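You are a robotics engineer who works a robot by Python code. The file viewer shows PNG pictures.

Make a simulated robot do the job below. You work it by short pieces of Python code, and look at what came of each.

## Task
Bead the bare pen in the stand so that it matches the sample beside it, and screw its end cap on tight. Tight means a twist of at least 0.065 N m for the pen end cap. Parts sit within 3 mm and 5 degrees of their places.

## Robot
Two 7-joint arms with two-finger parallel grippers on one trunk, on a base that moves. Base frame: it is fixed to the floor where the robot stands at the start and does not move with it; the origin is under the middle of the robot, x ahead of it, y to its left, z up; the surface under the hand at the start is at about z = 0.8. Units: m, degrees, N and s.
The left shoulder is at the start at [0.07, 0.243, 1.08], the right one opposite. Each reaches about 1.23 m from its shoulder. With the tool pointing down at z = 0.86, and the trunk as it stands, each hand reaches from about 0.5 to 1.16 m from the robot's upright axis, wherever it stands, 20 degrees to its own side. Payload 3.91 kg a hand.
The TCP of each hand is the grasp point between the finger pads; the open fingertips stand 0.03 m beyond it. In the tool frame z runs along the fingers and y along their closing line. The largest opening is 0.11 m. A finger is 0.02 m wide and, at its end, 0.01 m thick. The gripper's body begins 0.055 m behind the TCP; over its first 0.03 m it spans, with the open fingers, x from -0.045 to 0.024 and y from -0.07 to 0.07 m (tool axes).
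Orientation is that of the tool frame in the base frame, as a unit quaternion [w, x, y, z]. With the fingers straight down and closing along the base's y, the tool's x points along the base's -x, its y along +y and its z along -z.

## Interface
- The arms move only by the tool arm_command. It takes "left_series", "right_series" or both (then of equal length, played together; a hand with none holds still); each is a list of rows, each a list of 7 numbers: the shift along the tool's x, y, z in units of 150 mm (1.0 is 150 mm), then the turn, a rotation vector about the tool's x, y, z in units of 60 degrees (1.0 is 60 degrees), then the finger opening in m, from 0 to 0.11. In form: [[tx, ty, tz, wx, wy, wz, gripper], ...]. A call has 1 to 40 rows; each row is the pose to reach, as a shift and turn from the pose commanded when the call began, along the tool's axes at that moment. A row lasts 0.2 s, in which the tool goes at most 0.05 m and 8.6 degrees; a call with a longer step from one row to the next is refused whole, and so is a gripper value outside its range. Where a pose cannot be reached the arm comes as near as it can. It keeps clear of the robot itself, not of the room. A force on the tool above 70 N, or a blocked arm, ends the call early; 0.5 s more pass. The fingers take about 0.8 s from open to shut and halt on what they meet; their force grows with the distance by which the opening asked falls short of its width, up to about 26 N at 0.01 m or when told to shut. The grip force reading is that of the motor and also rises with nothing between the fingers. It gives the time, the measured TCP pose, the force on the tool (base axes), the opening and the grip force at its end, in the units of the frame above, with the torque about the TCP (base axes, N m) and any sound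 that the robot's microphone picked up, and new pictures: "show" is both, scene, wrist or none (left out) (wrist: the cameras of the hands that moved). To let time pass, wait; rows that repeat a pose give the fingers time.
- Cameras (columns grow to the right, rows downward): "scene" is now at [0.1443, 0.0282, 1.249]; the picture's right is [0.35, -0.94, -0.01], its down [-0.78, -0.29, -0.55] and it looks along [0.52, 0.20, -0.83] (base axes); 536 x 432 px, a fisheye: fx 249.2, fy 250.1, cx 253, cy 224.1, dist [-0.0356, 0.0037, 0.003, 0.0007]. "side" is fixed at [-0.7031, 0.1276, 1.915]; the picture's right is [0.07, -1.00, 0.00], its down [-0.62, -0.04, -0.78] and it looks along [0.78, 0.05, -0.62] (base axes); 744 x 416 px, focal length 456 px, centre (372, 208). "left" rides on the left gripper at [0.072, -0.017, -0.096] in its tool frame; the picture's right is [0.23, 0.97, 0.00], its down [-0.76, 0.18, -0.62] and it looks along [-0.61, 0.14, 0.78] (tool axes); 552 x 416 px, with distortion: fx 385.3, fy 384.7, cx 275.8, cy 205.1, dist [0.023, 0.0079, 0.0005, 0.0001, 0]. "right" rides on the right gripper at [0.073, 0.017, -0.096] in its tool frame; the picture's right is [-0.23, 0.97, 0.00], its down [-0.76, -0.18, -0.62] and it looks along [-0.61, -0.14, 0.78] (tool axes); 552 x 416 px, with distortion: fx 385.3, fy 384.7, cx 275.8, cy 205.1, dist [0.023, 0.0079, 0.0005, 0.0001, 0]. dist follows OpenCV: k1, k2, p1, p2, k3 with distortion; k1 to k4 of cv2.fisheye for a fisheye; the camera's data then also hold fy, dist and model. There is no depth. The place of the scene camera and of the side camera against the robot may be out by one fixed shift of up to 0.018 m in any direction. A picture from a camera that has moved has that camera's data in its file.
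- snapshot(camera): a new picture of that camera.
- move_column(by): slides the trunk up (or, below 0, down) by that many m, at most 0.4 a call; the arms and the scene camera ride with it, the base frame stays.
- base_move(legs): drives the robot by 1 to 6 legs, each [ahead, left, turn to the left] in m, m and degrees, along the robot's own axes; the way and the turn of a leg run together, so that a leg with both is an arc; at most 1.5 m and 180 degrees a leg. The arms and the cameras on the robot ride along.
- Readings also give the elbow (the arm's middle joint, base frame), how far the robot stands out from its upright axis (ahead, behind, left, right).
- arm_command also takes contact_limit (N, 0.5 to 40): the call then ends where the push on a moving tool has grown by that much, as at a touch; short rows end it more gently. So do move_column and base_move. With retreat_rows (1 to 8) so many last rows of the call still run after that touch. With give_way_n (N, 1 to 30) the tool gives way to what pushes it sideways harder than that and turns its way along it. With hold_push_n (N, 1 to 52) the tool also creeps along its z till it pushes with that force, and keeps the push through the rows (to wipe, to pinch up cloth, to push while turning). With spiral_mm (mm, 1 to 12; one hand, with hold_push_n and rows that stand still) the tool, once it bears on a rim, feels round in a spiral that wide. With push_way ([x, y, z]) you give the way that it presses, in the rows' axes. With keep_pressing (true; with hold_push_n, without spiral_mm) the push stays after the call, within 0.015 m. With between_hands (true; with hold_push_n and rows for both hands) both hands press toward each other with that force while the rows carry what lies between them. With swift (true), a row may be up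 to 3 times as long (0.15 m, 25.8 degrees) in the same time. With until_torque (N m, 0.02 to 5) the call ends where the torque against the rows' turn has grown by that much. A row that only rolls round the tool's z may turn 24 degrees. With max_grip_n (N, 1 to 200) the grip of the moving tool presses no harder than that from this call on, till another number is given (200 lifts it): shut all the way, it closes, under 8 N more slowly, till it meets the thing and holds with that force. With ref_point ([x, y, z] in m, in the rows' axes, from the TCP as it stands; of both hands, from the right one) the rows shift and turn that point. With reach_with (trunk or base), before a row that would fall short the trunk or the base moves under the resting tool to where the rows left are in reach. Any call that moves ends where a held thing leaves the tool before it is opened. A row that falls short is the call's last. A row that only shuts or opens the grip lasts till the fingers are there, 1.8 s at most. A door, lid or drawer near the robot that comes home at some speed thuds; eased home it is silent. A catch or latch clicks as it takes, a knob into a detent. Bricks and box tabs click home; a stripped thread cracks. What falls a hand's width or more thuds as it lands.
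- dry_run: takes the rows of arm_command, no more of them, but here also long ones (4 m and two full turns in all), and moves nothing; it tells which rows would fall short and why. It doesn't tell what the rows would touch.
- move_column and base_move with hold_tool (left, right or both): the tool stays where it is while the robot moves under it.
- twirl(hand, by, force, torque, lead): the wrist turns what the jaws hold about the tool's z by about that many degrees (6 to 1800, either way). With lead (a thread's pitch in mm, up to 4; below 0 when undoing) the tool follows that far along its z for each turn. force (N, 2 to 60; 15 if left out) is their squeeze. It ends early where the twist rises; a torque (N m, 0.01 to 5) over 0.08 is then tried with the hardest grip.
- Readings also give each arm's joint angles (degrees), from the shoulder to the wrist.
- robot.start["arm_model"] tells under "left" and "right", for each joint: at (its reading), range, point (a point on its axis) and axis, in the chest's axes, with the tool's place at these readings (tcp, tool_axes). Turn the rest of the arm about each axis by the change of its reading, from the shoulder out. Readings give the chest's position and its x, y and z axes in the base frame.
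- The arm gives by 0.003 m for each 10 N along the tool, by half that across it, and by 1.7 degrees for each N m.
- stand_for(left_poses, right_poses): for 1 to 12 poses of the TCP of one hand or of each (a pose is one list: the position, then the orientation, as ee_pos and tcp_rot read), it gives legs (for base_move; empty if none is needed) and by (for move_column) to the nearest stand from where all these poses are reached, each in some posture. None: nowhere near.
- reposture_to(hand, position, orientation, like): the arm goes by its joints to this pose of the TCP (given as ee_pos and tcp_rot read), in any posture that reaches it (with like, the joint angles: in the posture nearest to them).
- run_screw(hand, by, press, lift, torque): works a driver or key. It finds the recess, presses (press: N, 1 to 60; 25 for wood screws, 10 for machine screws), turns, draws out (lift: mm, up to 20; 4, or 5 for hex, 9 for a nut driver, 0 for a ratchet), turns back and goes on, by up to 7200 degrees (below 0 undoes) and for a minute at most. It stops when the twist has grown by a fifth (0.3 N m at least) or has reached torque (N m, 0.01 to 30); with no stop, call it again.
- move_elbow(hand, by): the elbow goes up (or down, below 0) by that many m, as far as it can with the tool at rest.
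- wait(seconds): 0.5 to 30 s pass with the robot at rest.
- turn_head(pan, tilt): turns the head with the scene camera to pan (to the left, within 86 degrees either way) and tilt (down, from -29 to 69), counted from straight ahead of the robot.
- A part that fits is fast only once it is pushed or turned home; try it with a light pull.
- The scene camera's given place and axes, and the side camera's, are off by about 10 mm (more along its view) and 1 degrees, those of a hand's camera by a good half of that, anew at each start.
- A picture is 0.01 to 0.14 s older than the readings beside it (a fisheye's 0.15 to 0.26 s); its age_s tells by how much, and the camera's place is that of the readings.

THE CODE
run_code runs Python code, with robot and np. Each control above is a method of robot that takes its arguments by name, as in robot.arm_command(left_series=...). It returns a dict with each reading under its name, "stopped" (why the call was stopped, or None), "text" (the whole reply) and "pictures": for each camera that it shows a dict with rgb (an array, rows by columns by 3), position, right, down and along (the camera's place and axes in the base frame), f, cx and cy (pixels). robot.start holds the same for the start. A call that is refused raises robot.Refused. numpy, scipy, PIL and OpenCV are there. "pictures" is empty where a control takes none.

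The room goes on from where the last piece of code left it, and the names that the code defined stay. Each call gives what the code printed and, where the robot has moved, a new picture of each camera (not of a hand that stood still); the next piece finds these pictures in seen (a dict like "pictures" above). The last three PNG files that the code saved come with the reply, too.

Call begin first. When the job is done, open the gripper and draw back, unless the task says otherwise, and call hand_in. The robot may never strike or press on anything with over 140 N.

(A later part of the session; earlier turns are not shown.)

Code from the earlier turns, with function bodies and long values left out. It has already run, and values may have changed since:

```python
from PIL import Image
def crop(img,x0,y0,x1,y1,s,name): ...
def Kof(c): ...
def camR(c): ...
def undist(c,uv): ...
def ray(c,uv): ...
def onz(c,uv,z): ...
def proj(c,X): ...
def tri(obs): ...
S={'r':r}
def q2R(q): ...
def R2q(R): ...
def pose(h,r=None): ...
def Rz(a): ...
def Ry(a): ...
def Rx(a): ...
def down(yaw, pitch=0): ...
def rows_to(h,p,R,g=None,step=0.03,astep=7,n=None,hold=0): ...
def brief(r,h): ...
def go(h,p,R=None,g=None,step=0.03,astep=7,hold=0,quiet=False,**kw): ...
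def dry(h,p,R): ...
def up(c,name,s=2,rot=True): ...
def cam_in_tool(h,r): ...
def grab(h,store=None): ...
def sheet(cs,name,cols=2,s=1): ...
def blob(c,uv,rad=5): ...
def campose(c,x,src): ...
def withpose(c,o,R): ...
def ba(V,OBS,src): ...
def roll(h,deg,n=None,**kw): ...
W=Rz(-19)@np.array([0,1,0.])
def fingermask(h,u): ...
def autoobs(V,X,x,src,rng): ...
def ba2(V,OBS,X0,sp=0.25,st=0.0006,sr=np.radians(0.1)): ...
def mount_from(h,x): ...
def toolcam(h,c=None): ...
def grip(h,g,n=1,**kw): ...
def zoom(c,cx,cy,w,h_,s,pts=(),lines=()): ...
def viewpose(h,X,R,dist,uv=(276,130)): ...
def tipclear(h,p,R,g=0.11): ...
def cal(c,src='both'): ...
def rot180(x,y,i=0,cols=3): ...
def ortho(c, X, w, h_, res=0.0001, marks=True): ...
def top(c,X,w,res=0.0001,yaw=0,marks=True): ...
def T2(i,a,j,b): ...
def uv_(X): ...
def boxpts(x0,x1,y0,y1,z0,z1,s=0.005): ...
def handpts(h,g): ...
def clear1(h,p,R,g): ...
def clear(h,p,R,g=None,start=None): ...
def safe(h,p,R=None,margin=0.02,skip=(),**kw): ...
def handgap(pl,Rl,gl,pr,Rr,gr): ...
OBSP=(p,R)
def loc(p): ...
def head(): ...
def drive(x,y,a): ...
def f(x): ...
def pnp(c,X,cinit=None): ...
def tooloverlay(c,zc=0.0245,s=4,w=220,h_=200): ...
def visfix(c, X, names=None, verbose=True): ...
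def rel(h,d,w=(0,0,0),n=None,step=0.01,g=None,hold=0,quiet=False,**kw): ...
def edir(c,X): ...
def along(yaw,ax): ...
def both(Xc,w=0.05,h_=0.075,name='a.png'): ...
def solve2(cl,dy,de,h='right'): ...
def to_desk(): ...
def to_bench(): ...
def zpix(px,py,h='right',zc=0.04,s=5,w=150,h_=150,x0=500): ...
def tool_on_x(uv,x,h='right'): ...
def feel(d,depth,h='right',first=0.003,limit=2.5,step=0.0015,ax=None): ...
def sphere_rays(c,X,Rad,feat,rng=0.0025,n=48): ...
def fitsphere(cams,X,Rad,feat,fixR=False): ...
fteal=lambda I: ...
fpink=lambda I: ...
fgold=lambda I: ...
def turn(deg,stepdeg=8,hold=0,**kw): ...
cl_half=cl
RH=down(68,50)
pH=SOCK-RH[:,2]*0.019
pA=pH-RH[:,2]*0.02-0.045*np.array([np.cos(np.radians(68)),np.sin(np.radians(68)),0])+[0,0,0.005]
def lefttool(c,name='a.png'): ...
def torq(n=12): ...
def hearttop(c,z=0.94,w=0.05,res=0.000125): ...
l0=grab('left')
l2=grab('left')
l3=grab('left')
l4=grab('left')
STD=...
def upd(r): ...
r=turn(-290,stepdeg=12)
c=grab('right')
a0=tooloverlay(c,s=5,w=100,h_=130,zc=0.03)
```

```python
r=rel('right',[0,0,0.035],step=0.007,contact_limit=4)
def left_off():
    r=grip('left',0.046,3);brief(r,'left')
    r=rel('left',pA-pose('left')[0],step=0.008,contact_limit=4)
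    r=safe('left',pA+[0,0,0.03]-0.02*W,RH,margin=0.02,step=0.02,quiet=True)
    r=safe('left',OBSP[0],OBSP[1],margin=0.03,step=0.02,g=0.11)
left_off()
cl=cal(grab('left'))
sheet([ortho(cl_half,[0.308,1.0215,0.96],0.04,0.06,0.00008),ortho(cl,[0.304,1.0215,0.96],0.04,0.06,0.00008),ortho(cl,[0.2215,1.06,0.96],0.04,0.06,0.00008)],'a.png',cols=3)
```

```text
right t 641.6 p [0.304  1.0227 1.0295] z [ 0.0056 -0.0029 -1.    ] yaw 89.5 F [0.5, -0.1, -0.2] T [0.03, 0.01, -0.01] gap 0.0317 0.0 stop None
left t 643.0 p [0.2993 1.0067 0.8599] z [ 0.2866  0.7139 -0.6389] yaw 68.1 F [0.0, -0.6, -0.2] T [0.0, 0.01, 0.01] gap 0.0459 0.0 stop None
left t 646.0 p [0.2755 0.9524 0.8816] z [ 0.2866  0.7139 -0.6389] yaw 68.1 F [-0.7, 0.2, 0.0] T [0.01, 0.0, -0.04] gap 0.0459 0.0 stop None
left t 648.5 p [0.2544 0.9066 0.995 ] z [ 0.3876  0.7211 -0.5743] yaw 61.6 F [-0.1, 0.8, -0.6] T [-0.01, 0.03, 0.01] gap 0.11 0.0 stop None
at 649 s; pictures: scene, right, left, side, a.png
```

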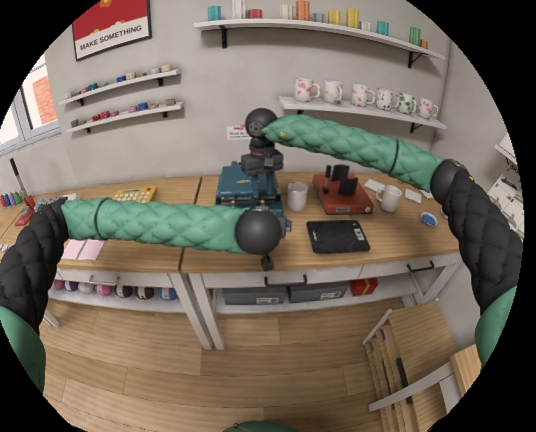

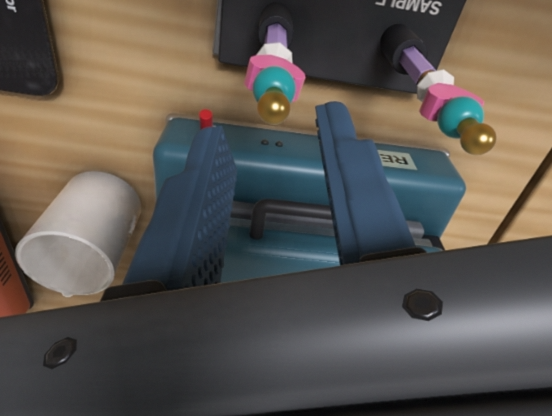

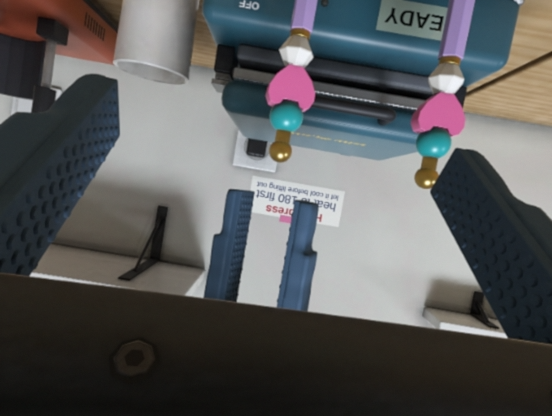

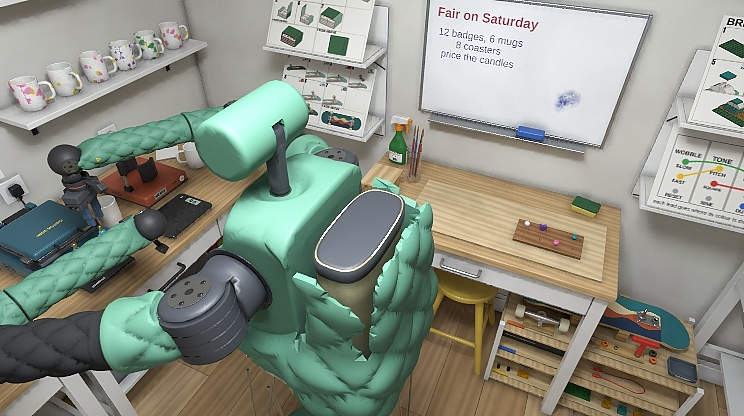

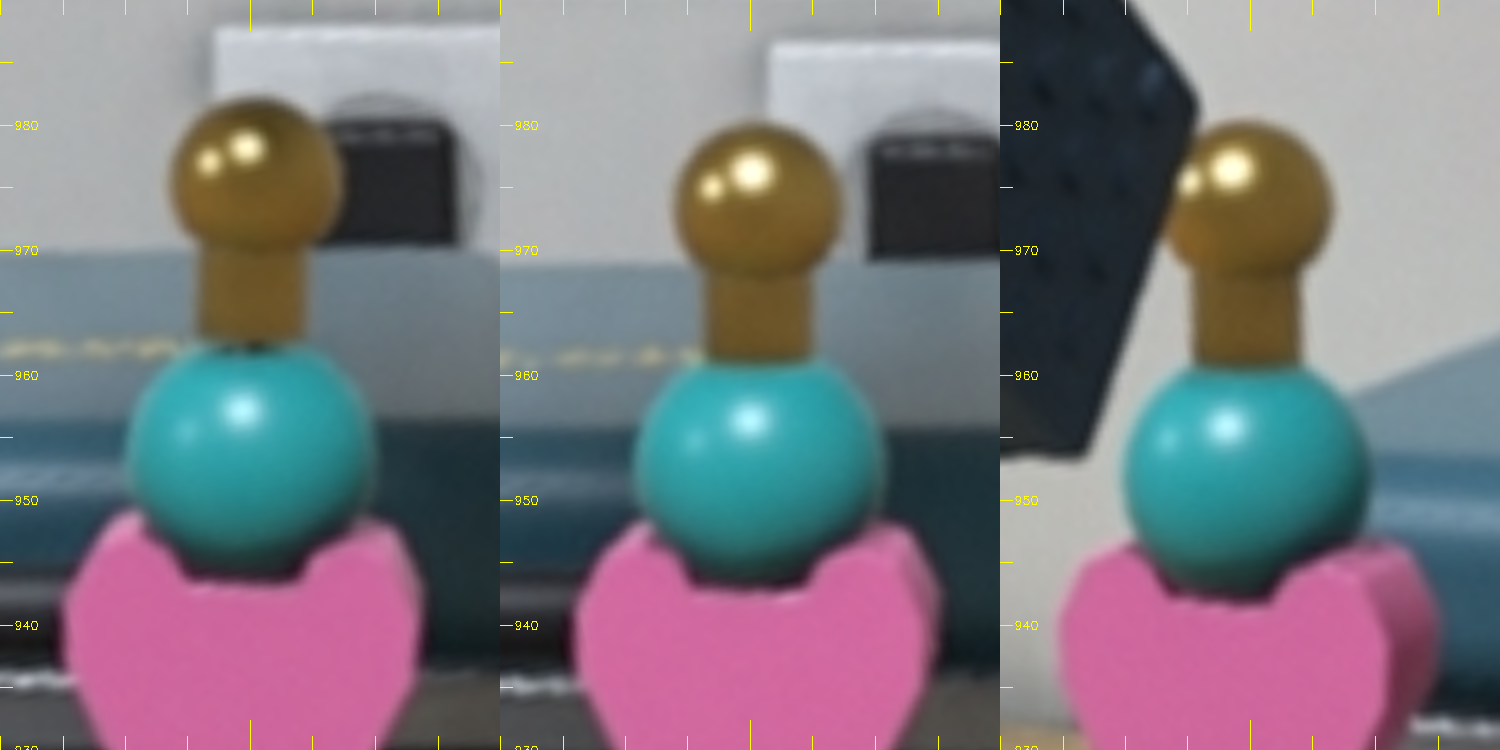

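```python
cl_375=cl
def left_on():
    r=grip('left',0.046,2)
    r=safe('left',pA+[0,0,0.03]-0.02*W,RH,margin=0.02,step=0.02,quiet=True)
    r=safe('left',pA,RH,margin=0.015,step=0.01,contact_limit=4,quiet=True)
    r=rel('left',pH-pose('left')[0],step=0.006,contact_limit=3)
    c=grab('left');return c
c=left_on();Image.fromarray(lefttool(c)).save('a.png')
```

```text
left t 656.4 p [0.2992 1.0081 0.8616] z [ 0.286   0.7093 -0.6443] yaw 68.5 F [-1.1, 0.5, 0.7] T [0.03, 0.0, -0.01] gap 0.0462 0.0 stop None
at 657 s; pictures: scene, left, side, a.png
```

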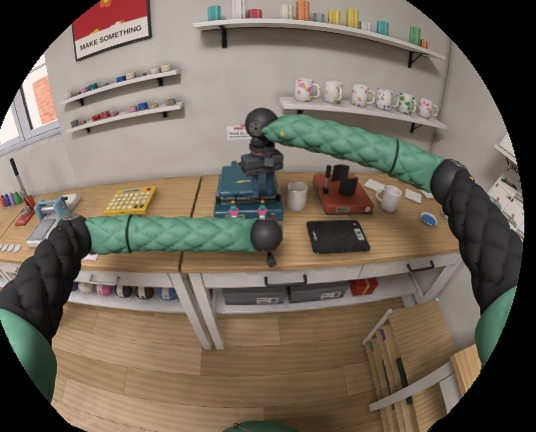

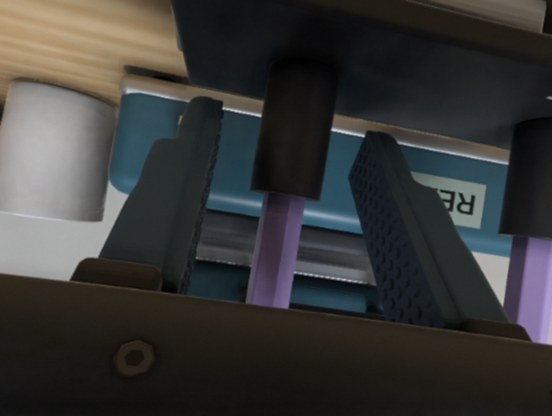

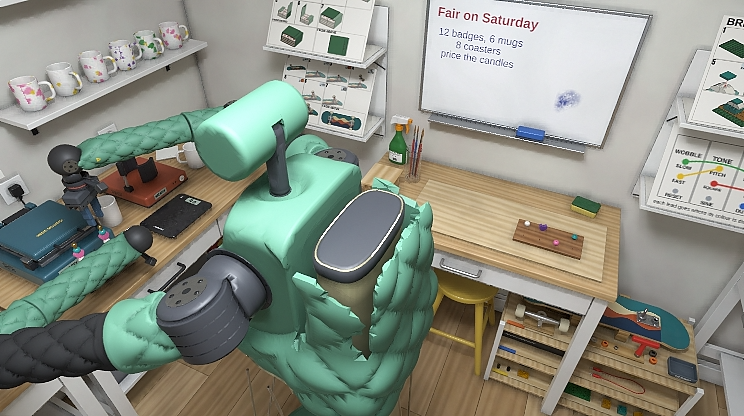

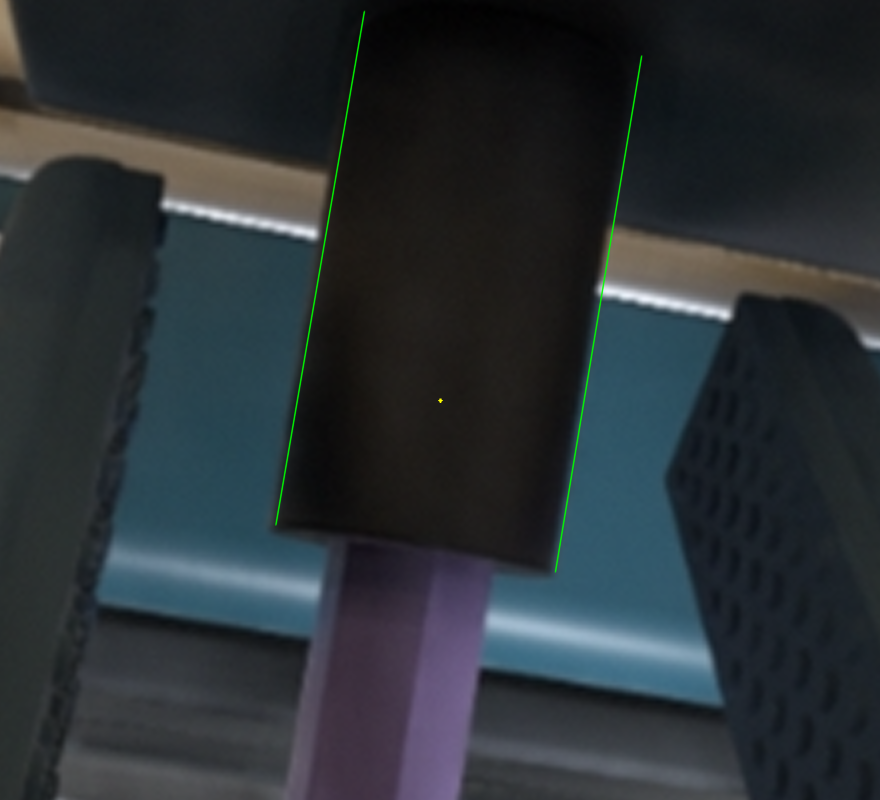

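```python
r=grip('left',0.0,1,max_grip_n=7)
r=grip('left',0.0,2,max_grip_n=200);brief(r,'left')
r=rel('right',[0,0,-0.0325],step=0.006,contact_limit=3)
c=grab('right');Image.fromarray(tooloverlay(c,s=5,w=100,h_=130,zc=0.03)).save('a.png');print(S['r']['left_mean force'])
```

```text
left t 660.2 p [0.2988 1.0065 0.8623] z [ 0.2892  0.707  -0.6454] yaw 68.1 F [-0.1, -0.8, -0.6] T [-0.01, -0.05, 0.02] gap 0.021 26.1 stop None
right t 662.0 p [0.3031 1.0226 0.9975] z [ 0.0056 -0.0029 -1.    ] yaw 89.5 F [0.0, 0.6, 0.3] T [0.01, -0.01, 0.03] gap 0.0317 0.1 stop None
[-0.03, -0.2, -0.05]
at 662 s; pictures: scene, right, left, side, a.png
```

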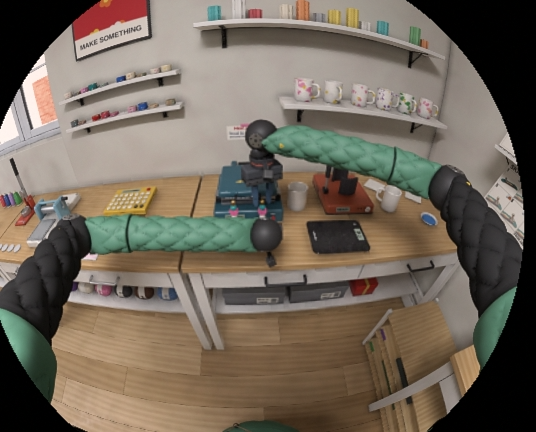

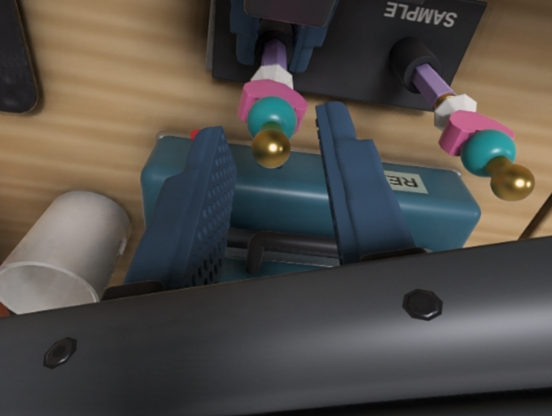

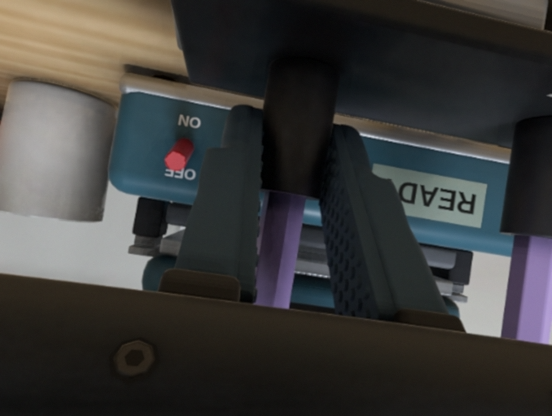

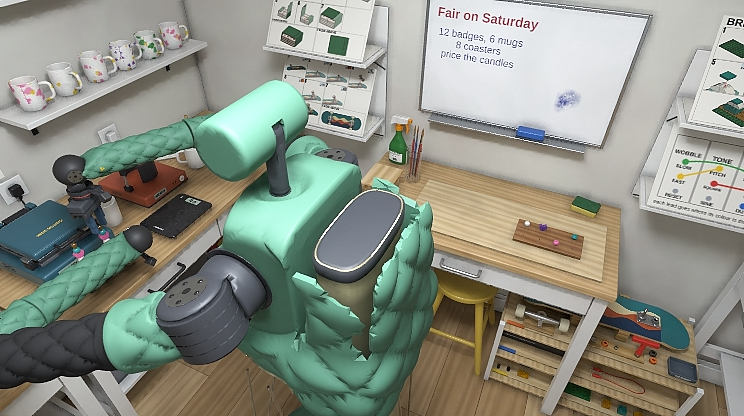

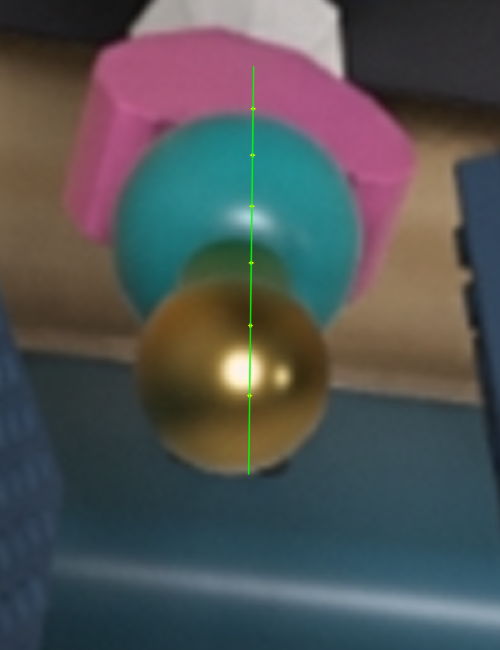

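```python
r=rel('right',pose('right')[1]@np.array([0,-0.0007,0]),hold=1)
r=grip('right',0.0,1,max_grip_n=10)
r=grip('right',0.0,2,max_grip_n=200);brief(r,'right')
tot=0
for k in range(4):
    y0=S['r']['right_joint angles'][6]
    r=turn(72,stepdeg=2,hold_push_n=2.5,until_torque=0.05)
    tot+=r['right_joint angles'][6]-y0
    if r['stopped']: print(r['text']);break
print(tot)
T1,L1=torq(12)
c=grab('right');sheet([hearttop(c,w=0.06),tooloverlay(c,s=4.8,w=100,h_=100,zc=0.03)],'a.png',cols=2)
```

```text
right t 662.9 p [0.3037 1.0213 0.9985] z [ 0.0056 -0.0029 -1.    ] yaw 89.5 F [0.0, 0.5, 0.7] T [-0.01, 0.03, 0.0] gap 0.0317 0.0 stop None
right t 665.5 p [0.3036 1.0212 0.998 ] z [ 0.0057 -0.     -1.    ] yaw 89.6 F [-0.5, 0.3, 1.0] T [0.08, -0.06, 0.03] gap 0.0122 25.0 stop None
right t 673.2 p [0.3042 1.0217 0.9976] z [ 0.0037  0.0026 -1.    ] yaw 17.2 F [-0.9, 0.2, 1.8] T [0.05, 0.0, 0.01] gap 0.0125 25.1 stop None
[80.6, 28.0, -82.2, 95.1, -98.7, 93.8, -63.2] ["right joints allow a turn about the tool's z of: [240.0, -100.0]"]
right t 680.7 p [0.3043 1.0218 0.9975] z [ 0.0018 -0.0009 -1.    ] yaw -54.3 F [-0.8, 0.6, 1.6] T [-0.02, 0.05, 0.01] gap 0.0125 25.4 stop None
[77.9, 27.6, -78.6, 95.1, -100.9, 96.3, 8.1] ["right joints allow a turn about the tool's z of: [170.0, -180.0]"]
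right t 688.3 p [0.3038 1.0219 0.9974] z [ 0.0045  0.     -1.    ] yaw -126.4 F [0.4, 0.0, 2.2] T [-0.01, -0.06, 0.03] gap 0.0125 25.4 stop None
[74.7, 26.8, -74.2, 95.0, -103.8, 99.6, 79.5] ["right joints allow a turn about the tool's z of: [100.0, -250.0]"]
right t 695.8 p [0.3043 1.0216 0.9972] z [ 0.0006  0.004  -1.    ] yaw 161.7 F [-0.2, -0.5, 3.4] T [-0.03, 0.06, 0.08] gap 0.0125 25.1 stop None
[70.4, 25.7, -68.4, 95.1, -107.6, 103.4, 150.3] ["right joints allow a turn about the tool's z of: [20.0, -320.0]"]
285.20000000000005
right T [-0.0217  0.015   0.0292] +- 0.0038112285372256236 [0.03 0.03 0.05 0.02 0.03 0.03 0.03 0.   0.04 0.05 0.02 0.02] left T [ 0.0317  0.015  -0.0167] F [-0.25, 0.33, 3.55]
at 702 s; pictures: scene, right, side, a.png
```

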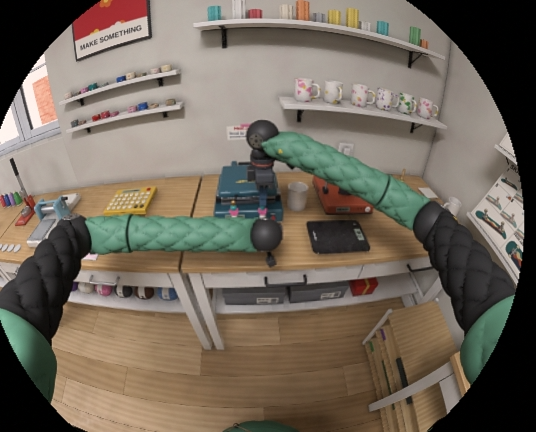

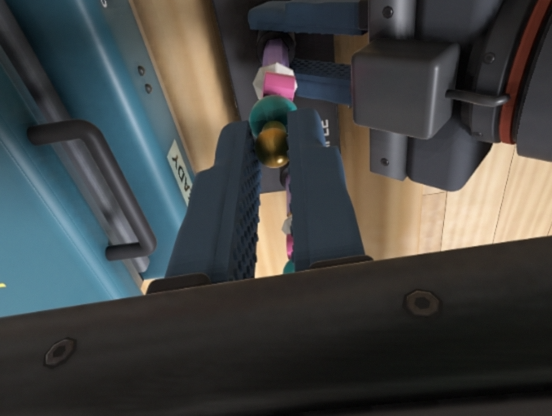

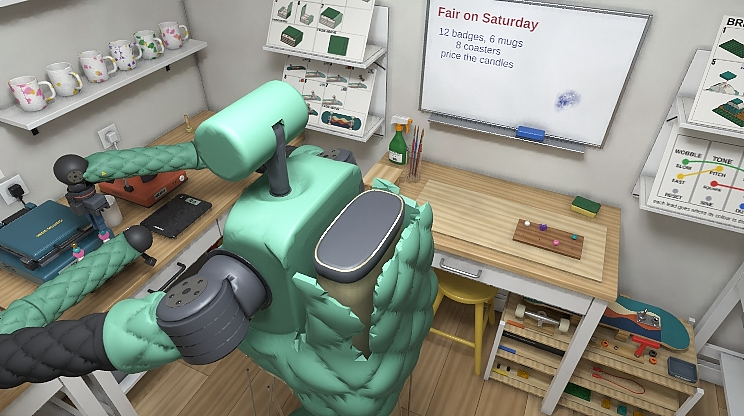

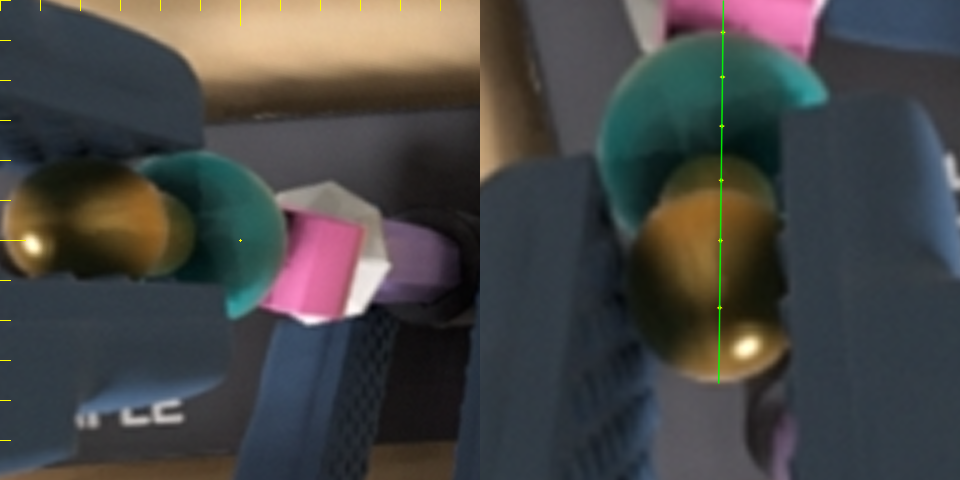

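```python
r=grip('right',0.032,2);brief(r,'right')
VC=[];grab('right',VC)
r=turn(-95,stepdeg=12);grab('right',VC)
r=turn(-90,stepdeg=12);grab('right',VC)
sheet([hearttop(x,w=0.06,z=0.94) for x in VC]+[hearttop(x,w=0.06,z=0.916) for x in VC],'a.png',cols=3)
Image.fromarray(tooloverlay(VC[-1],s=5,w=100,h_=130,zc=0.03)).save('b.png')
```

```text
right t 703.2 p [0.3043 1.0218 0.9964] z [ 0.0003  0.002  -1.    ] yaw 161.6 F [0.3, -0.3, 0.5] T [-0.02, 0.02, 0.0] gap 0.0325 0.1 stop None
right t 705.9 p [0.3034 1.0218 0.9962] z [-0.0012  0.0016 -1.    ] yaw -103.4 F [0.1, -0.3, 0.1] T [-0.01, 0.01, -0.03] gap 0.0325 0.0 stop None
[75.7, 27.2, -75.7, 95.1, -102.8, 98.3, 56.8] ["right joints allow a turn about the tool's z of: [120.0, -220.0]"]
right t 708.5 p [0.3034 1.0221 0.9961] z [-0.002   0.0002 -1.    ] yaw -13.7 F [-0.5, 0.9, 0.1] T [0.03, -0.02, 0.03] gap 0.0325 0.0 stop None
[79.4, 27.9, -80.8, 95.1, -99.6, 94.6, -32.3] ["right joints allow a turn about the tool's z of: [210.0, -130.0]"]
at 709 s; pictures: scene, right, side, a.png, b.png
```

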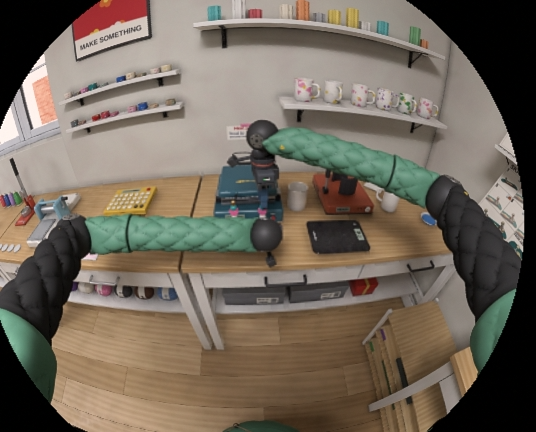

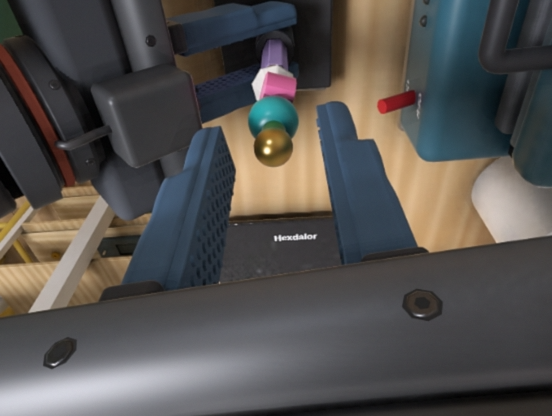

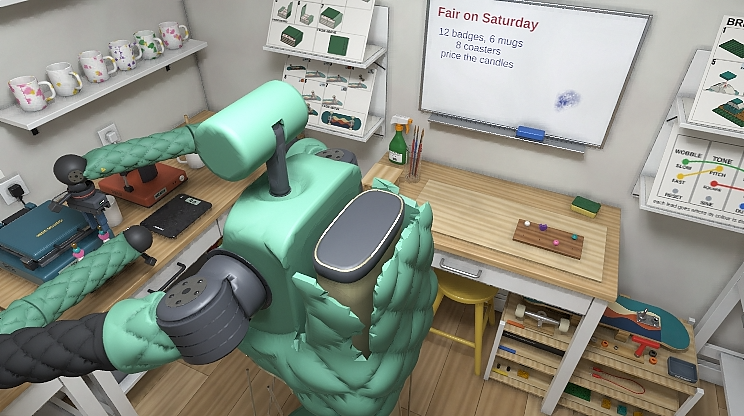

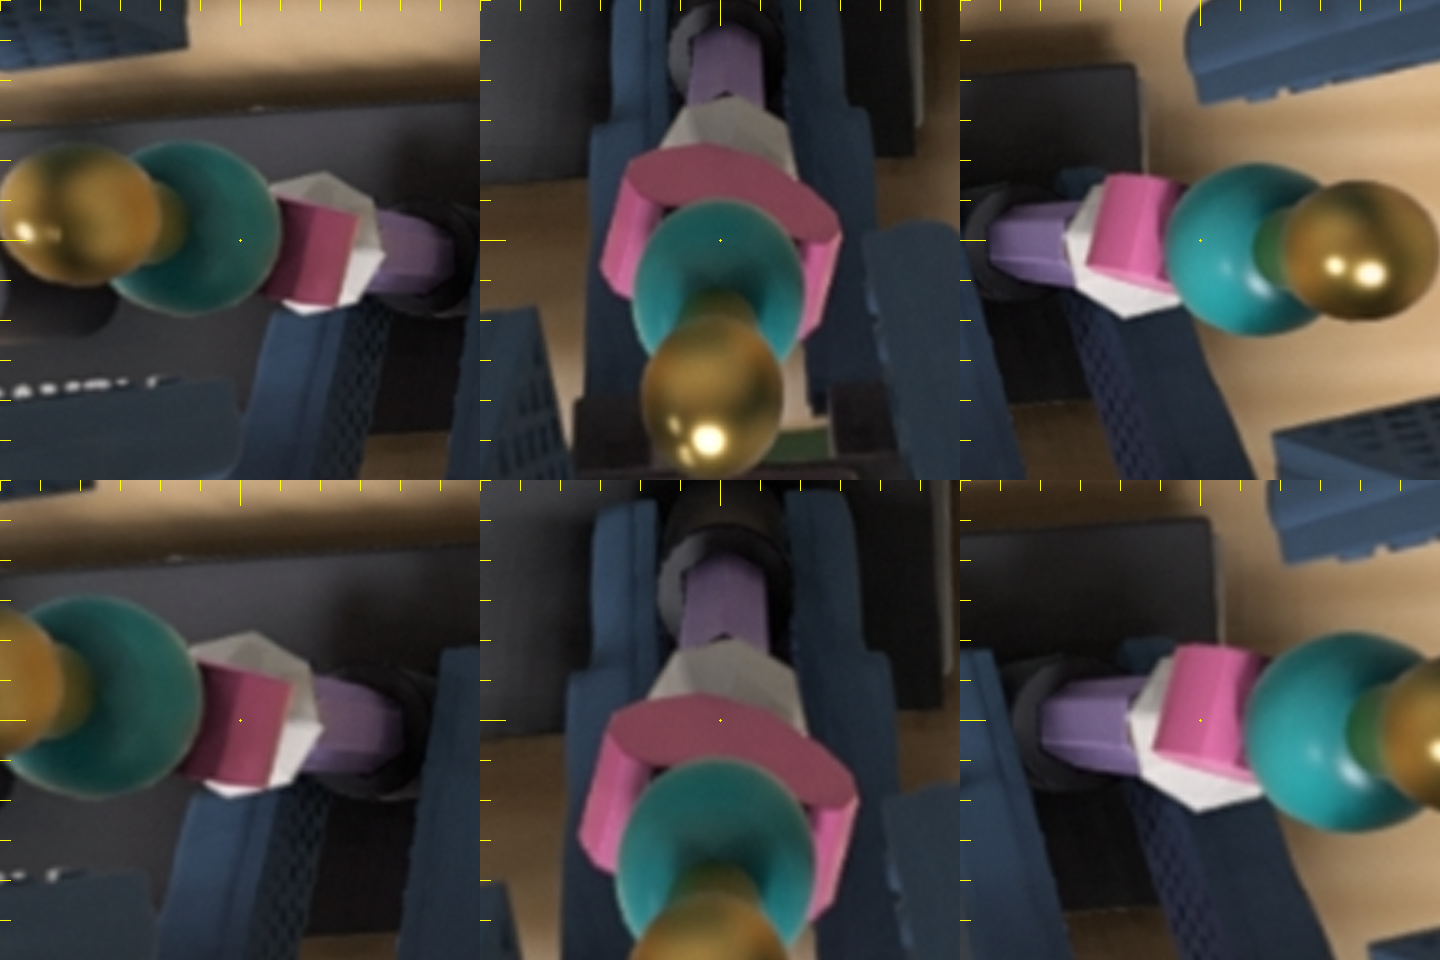

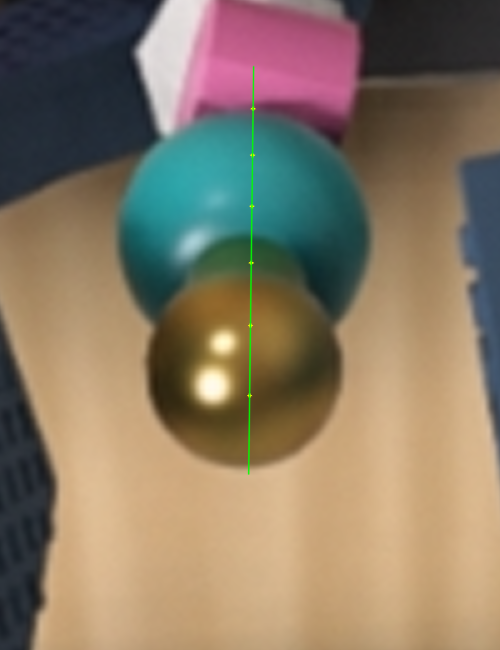

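```python
T0,L0=torq(16)
r=grip('right',0.0,1,max_grip_n=10)
r=grip('right',0.0,2,max_grip_n=200);brief(r,'right')
y0=r['right_joint angles'][6]
r=turn(40,stepdeg=1,hold_push_n=2.0,until_torque=0.08)
print(r['right_joint angles'][6]-y0)
T1,L1=torq(12)
c=grab('right');sheet([hearttop(c,w=0.06),tooloverlay(c,s=4.8,w=100,h_=100,zc=0.03)],'a.png',cols=2)
```

```text
right T [ 0.0025  0.0019 -0.0006] +- 0.004095419506900361 [ 0.01  0.01 -0.03  0.   -0.01 -0.03  0.02  0.    0.02  0.   -0.02  0.    0.02  0.01  0.01 -0.02] left T [ 0.0125 -0.0425 -0.0094] F [-0.09, -0.34, 0.31]
right t 719.2 p [0.3032 1.0215 0.9958] z [ 0.  0. -1.] yaw -13.6 F [0.1, 0.1, 0.6] T [0.01, 0.07, 0.03] gap 0.0122 25.0 stop None
right t 727.5 p [0.3035 1.0217 0.9952] z [ 0.0036  0.0027 -1.    ] yaw -53.2 F [-0.7, 0.1, 2.2] T [0.05, 0.02, 0.05] gap 0.0123 25.0 stop None
[77.9, 27.5, -78.8, 95.0, -101.0, 96.2, 7.1] ["right joints allow a turn about the tool's z of: [170.0, -170.0]"]
39.5
right T [-0.0017  0.0017  0.0183] +- 0.005753420882557773 [ 0.04 -0.01  0.04  0.01  0.03  0.02 -0.02  0.05  0.01  0.03  0.01  0.01] left T [ 0.03    0.     -0.0083] F [-0.62, -0.08, 1.9]
at 734 s; pictures: scene, right, side, a.png
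```

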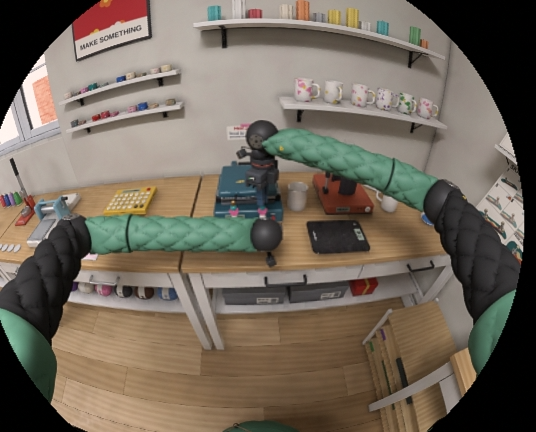

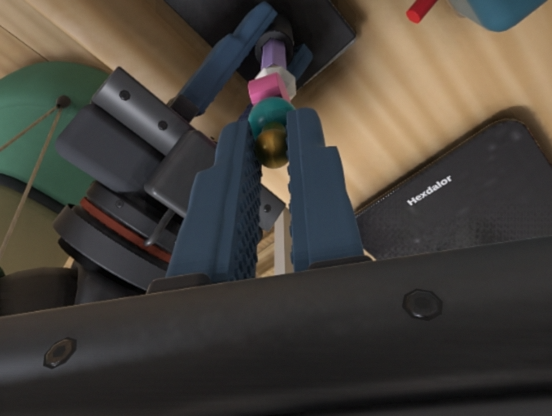

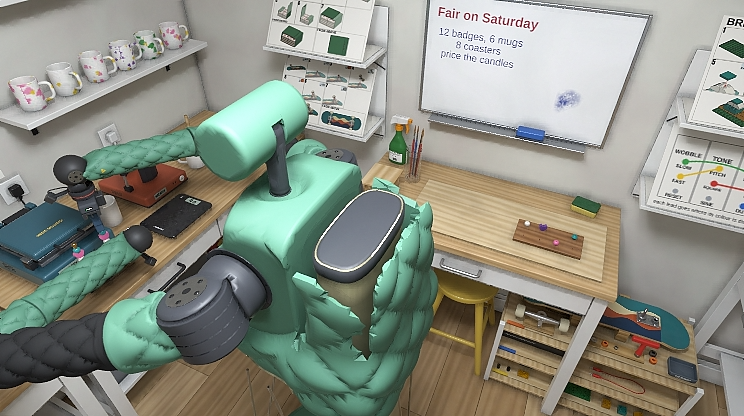

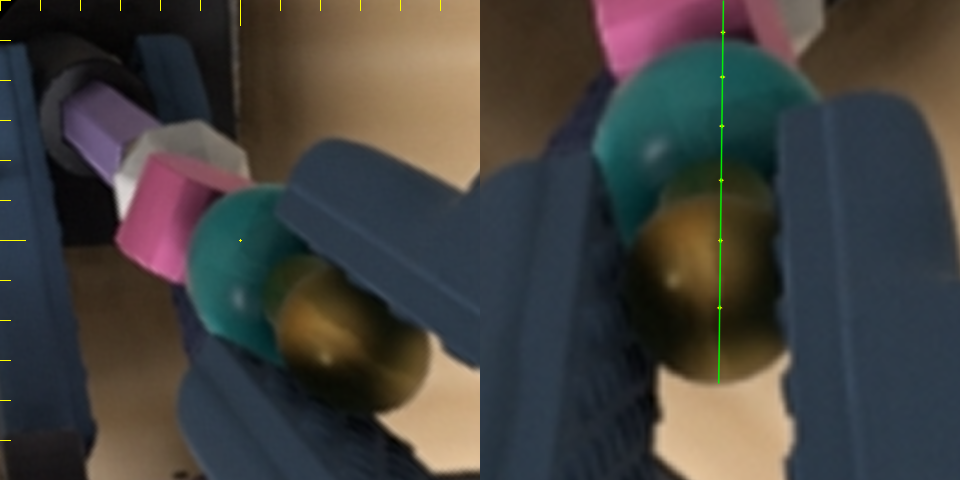

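```python
for k in range(2):
    y0=S['r']['right_joint angles'][6]
    r=turn(60,stepdeg=1.5,hold_push_n=2.0,until_torque=0.065)
    print(r['right_joint angles'][6]-y0)
    T1,L1=torq(10)
    if r['stopped'] or T1[2]>0.045: break
c=grab('right');sheet([hearttop(c,w=0.06),tooloverlay(c,s=4.8,w=100,h_=100,zc=0.03)],'a.png',cols=2)
```

```text
right t 742.4 p [0.3035 1.021  0.9964] z [ 0.  0. -1.] yaw -113.4 F [-1.1, 0.4, 3.4] T [0.03, -0.04, 0.08] gap 0.0122 25.1 stop None
[75.2, 27.0, -75.1, 94.9, -103.2, 98.9, 66.6] ["right joints allow a turn about the tool's z of: [110.0, -230.0]"]
59.39999999999999
right T [-0.006  0.022  0.027] +- 0.006172519744804386 [0.02 0.01 0.03 0.08 0.04 0.02 0.02 0.02 0.02 0.01] left T [ 0.015  0.006 -0.036] F [-0.41, -0.88, 1.76]
right t 762.2 p [0.3034 1.0211 0.9963] z [ 0.  0. -1.] yaw -173.2 F [-1.7, 0.5, 2.2] T [0.02, 0.02, 0.09] gap 0.0123 25.4 stop None
[71.9, 26.1, -70.5, 95.0, -106.2, 102.0, 125.7] ["right joints allow a turn about the tool's z of: [50.0, -290.0]"]
59.10000000000001
right T [-0.005  0.026  0.023] +- 0.006332456079595025 [ 0.04  0.05  0.04  0.01  0.04 -0.01  0.02  0.02  0.03 -0.01] left T [ 0.018  0.017 -0.049] F [-0.94, -0.56, 1.75]
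at 768 s; pictures: scene, right, side, a.png
```

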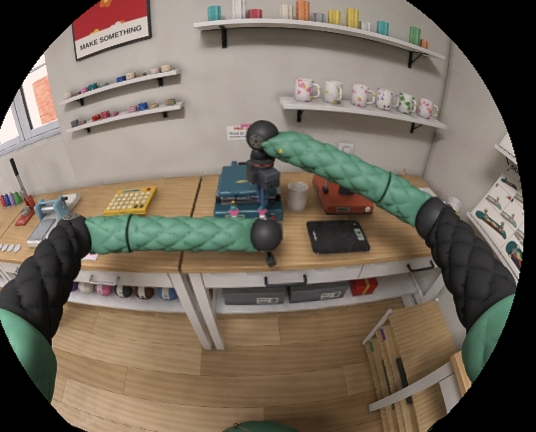

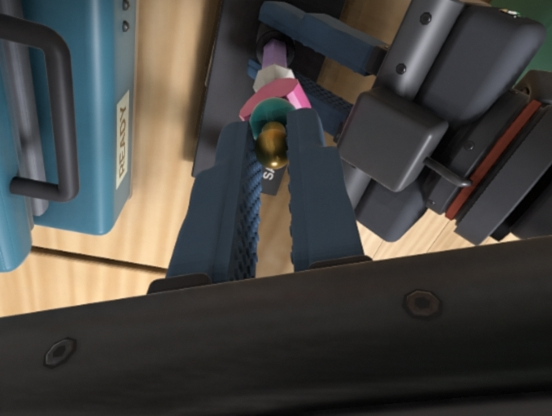

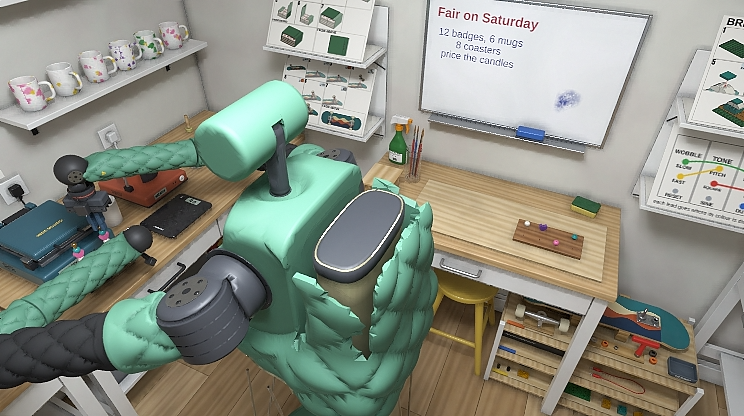

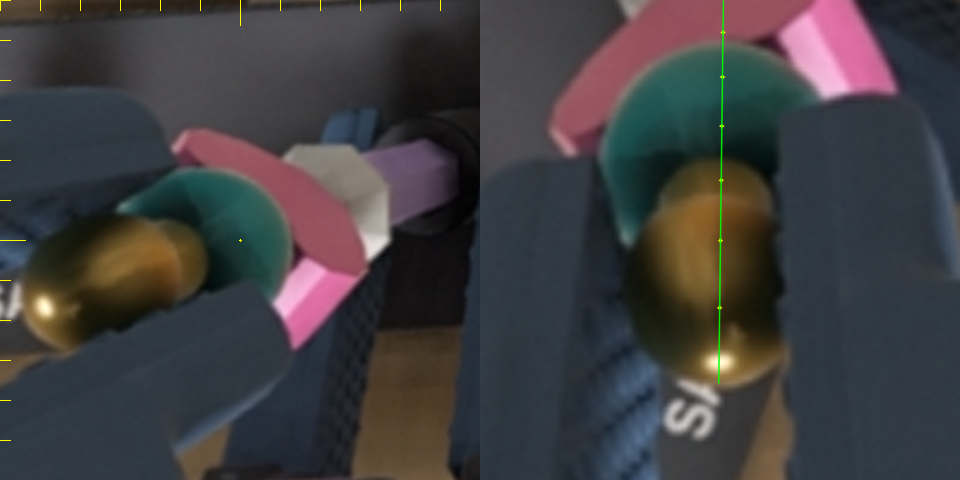

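```python
r=grip('right',0.032,2);brief(r,'right')
r=turn(-200,stepdeg=12);c=grab('right');b0=hearttop(c,w=0.06);b1=tooloverlay(c,s=4.8,w=100,h_=100,zc=0.03)
r=grip('right',0.0,1,max_grip_n=10)
r=grip('right',0.0,2,max_grip_n=200);brief(r,'right')
y0=r['right_joint angles'][6]
r=turn(60,stepdeg=2.5,hold_push_n=2.0,until_torque=0.09)
print(r['right_joint angles'][6]-y0)
T1,L1=torq(6)
c=grab('right');sheet([b0,b1,hearttop(c,w=0.06),tooloverlay(c,s=4.8,w=100,h_=100,zc=0.03)],'a.png',cols=4)
```

```text
right t 768.7 p [0.3049 1.0228 0.9957] z [-0.002  -0.0001 -1.    ] yaw -173.5 F [-0.3, 0.3, 0.0] T [0.03, -0.01, 0.01] gap 0.0322 0.0 stop None
right t 772.7 p [0.3052 1.0224 0.9957] z [ 0.0058  0.0014 -1.    ] yaw 26.5 F [-0.5, 0.3, 1.0] T [0.0, 0.05, 0.04] gap 0.0322 0.0 stop None
[80.8, 28.0, -82.8, 95.1, -98.7, 93.5, -72.0] ["right joints allow a turn about the tool's z of: [250.0, -90.0]"]
right t 775.7 p [0.3043 1.0216 0.9947] z [ 0.0006  0.0063 -1.    ] yaw 26.3 F [0.2, 0.8, 2.3] T [0.05, 0.01, 0.02] gap 0.0123 24.7 stop None
EXTRA {'stopped in row 22 (right hand)': 'the torque grew by the amount asked; the commanded pose is now the measured one'}
right t 782.1 p [0.3034 1.0218 0.9958] z [-0.001   0.0044 -1.    ] yaw -26.7 F [-1.4, -0.5, -0.6] T [-0.01, 0.01, 0.03] gap 0.0125 24.7 stop stopped in row 22 (right hand): the torque grew by the amount asked; the commanded pose is now the measured one
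[78.8, 27.8, -80.1, 95.1, -100.2, 95.0, -19.3] ["right joints allow a turn about the tool's z of: [200.0, -150.0]", 'stopped in row 22 (right hand): the torque grew by the amount asked; the commanded pose is now the measured one']
52.8
right T [0.0217 0.0233 0.035 ] +- 0.003908679799852859 [0.03 0.05 0.02 0.04 0.04 0.03] left T [ 0.0067  0.005  -0.05  ] F [-0.35, 0.01, 0.37]
at 786 s; pictures: scene, right, side, a.png
```

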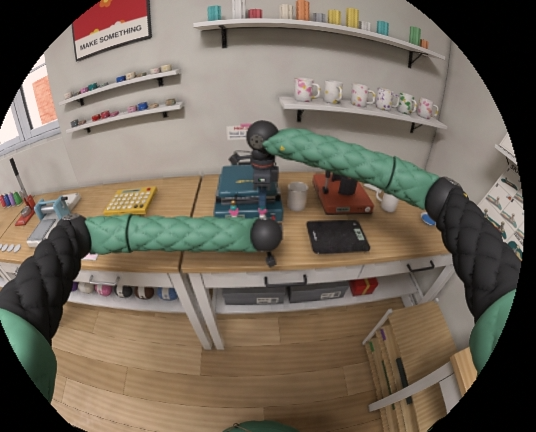

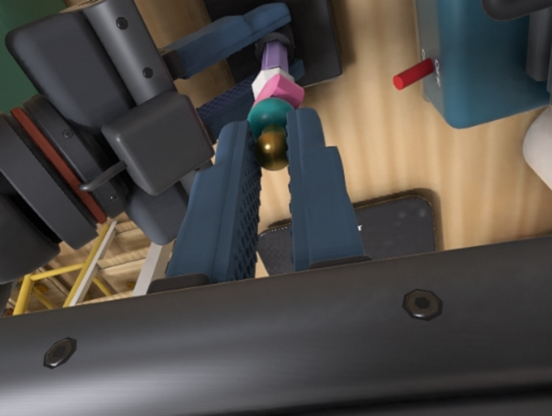

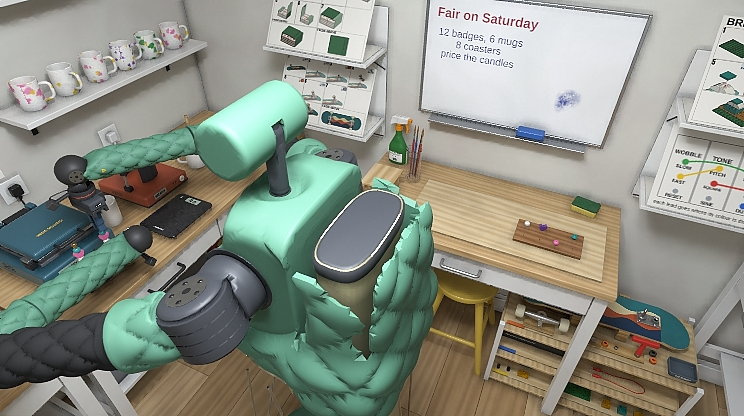

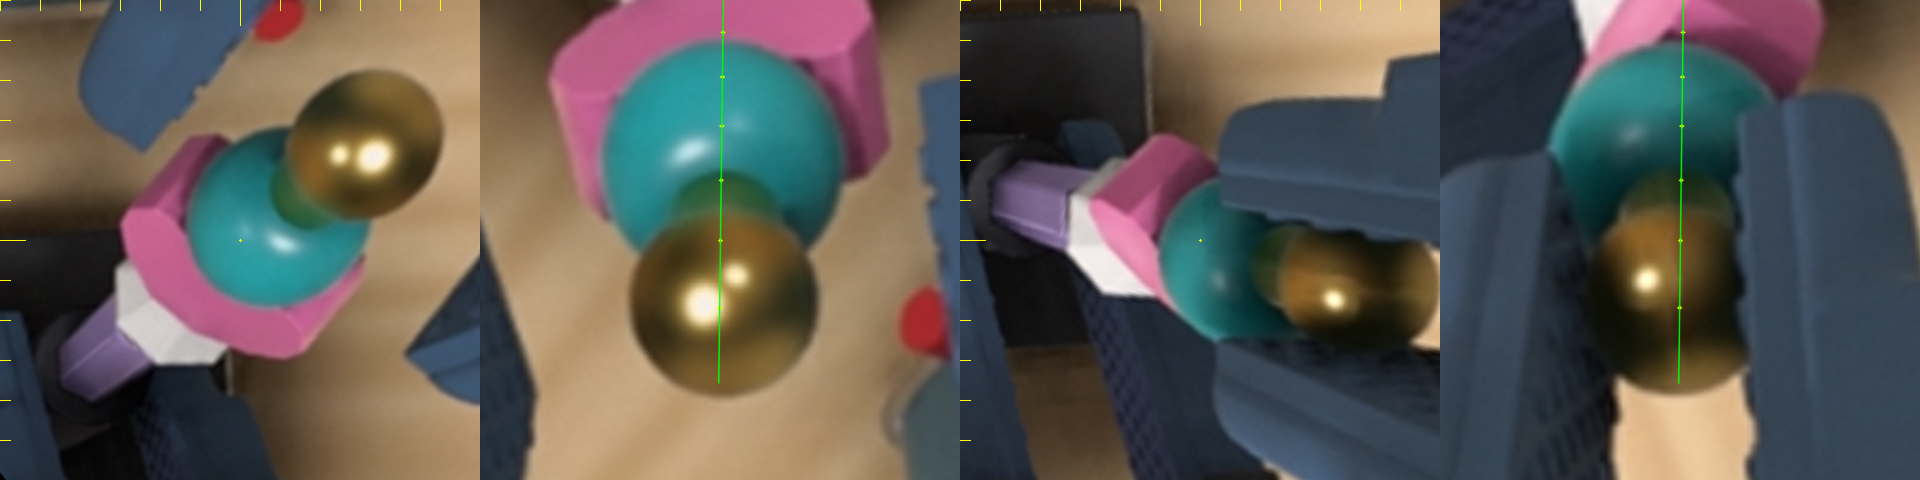

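```python
r=grip('right',0.042,2);brief(r,'right')
r=rel('right',[0,0,0.02],step=0.005,contact_limit=3)
VC=[]
r=turn(41.3,stepdeg=12);grab('right',VC)
r=turn(-90,stepdeg=12);grab('right',VC)
sheet([hearttop(x,w=0.06,z=0.94) for x in VC]+[hearttop(x,w=0.06,z=0.916) for x in VC],'a.png',cols=4)
pl,Rl=pose('left')
for y in(22,45,67):
    print(y,[round(handgap(pl,Rl,0.021,np.array([0.304,1.0215,z]),down(y),g),4) for z in(0.964,0.968) for g in(0.04,0.028)])
```

```text
right t 786.6 p [0.3046 1.0216 0.9944] z [-0.0034  0.0029 -1.    ] yaw -26.7 F [-0.5, 1.0, -0.2] T [-0.02, -0.01, 0.01] gap 0.0426 0.0 stop None
right t 788.0 p [0.3054 1.0216 1.0152] z [-0.0034  0.0029 -1.    ] yaw -26.7 F [0.3, -0.2, 0.4] T [-0.01, 0.04, -0.02] gap 0.0426 0.0 stop None
right t 789.2 p [0.305  1.0218 1.0154] z [ 0.      0.0072 -1.    ] yaw -68.1 F [-0.7, -0.5, 0.5] T [-0.02, 0.0, -0.03] gap 0.0426 0.0 stop None
[78.4, 27.6, -77.3, 95.5, -100.5, 97.4, 22.1] ["right joints allow a turn about the tool's z of: [150.0, -190.0]"]
right t 792.5 p [0.3041 1.0217 1.0147] z [-0.002  -0.0004 -1.    ] yaw 21.9 F [-0.7, 0.2, -0.6] T [0.0, -0.01, -0.02] gap 0.0426 0.1 stop None
[81.4, 28.1, -81.5, 95.4, -97.7, 94.7, -67.4] ["right joints allow a turn about the tool's z of: [240.0, -100.0]"]
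22 [np.float64(0.0031), np.float64(0.0034), np.float64(0.0051), np.float64(0.0065)]
45 [np.float64(0.0064), np.float64(0.0091), np.float64(0.0084), np.float64(0.0107)]
67 [np.float64(0.0173), np.float64(0.0174), np.float64(0.0181), np.float64(0.0183)]
at 793 s; pictures: scene, right, side, a.png
```

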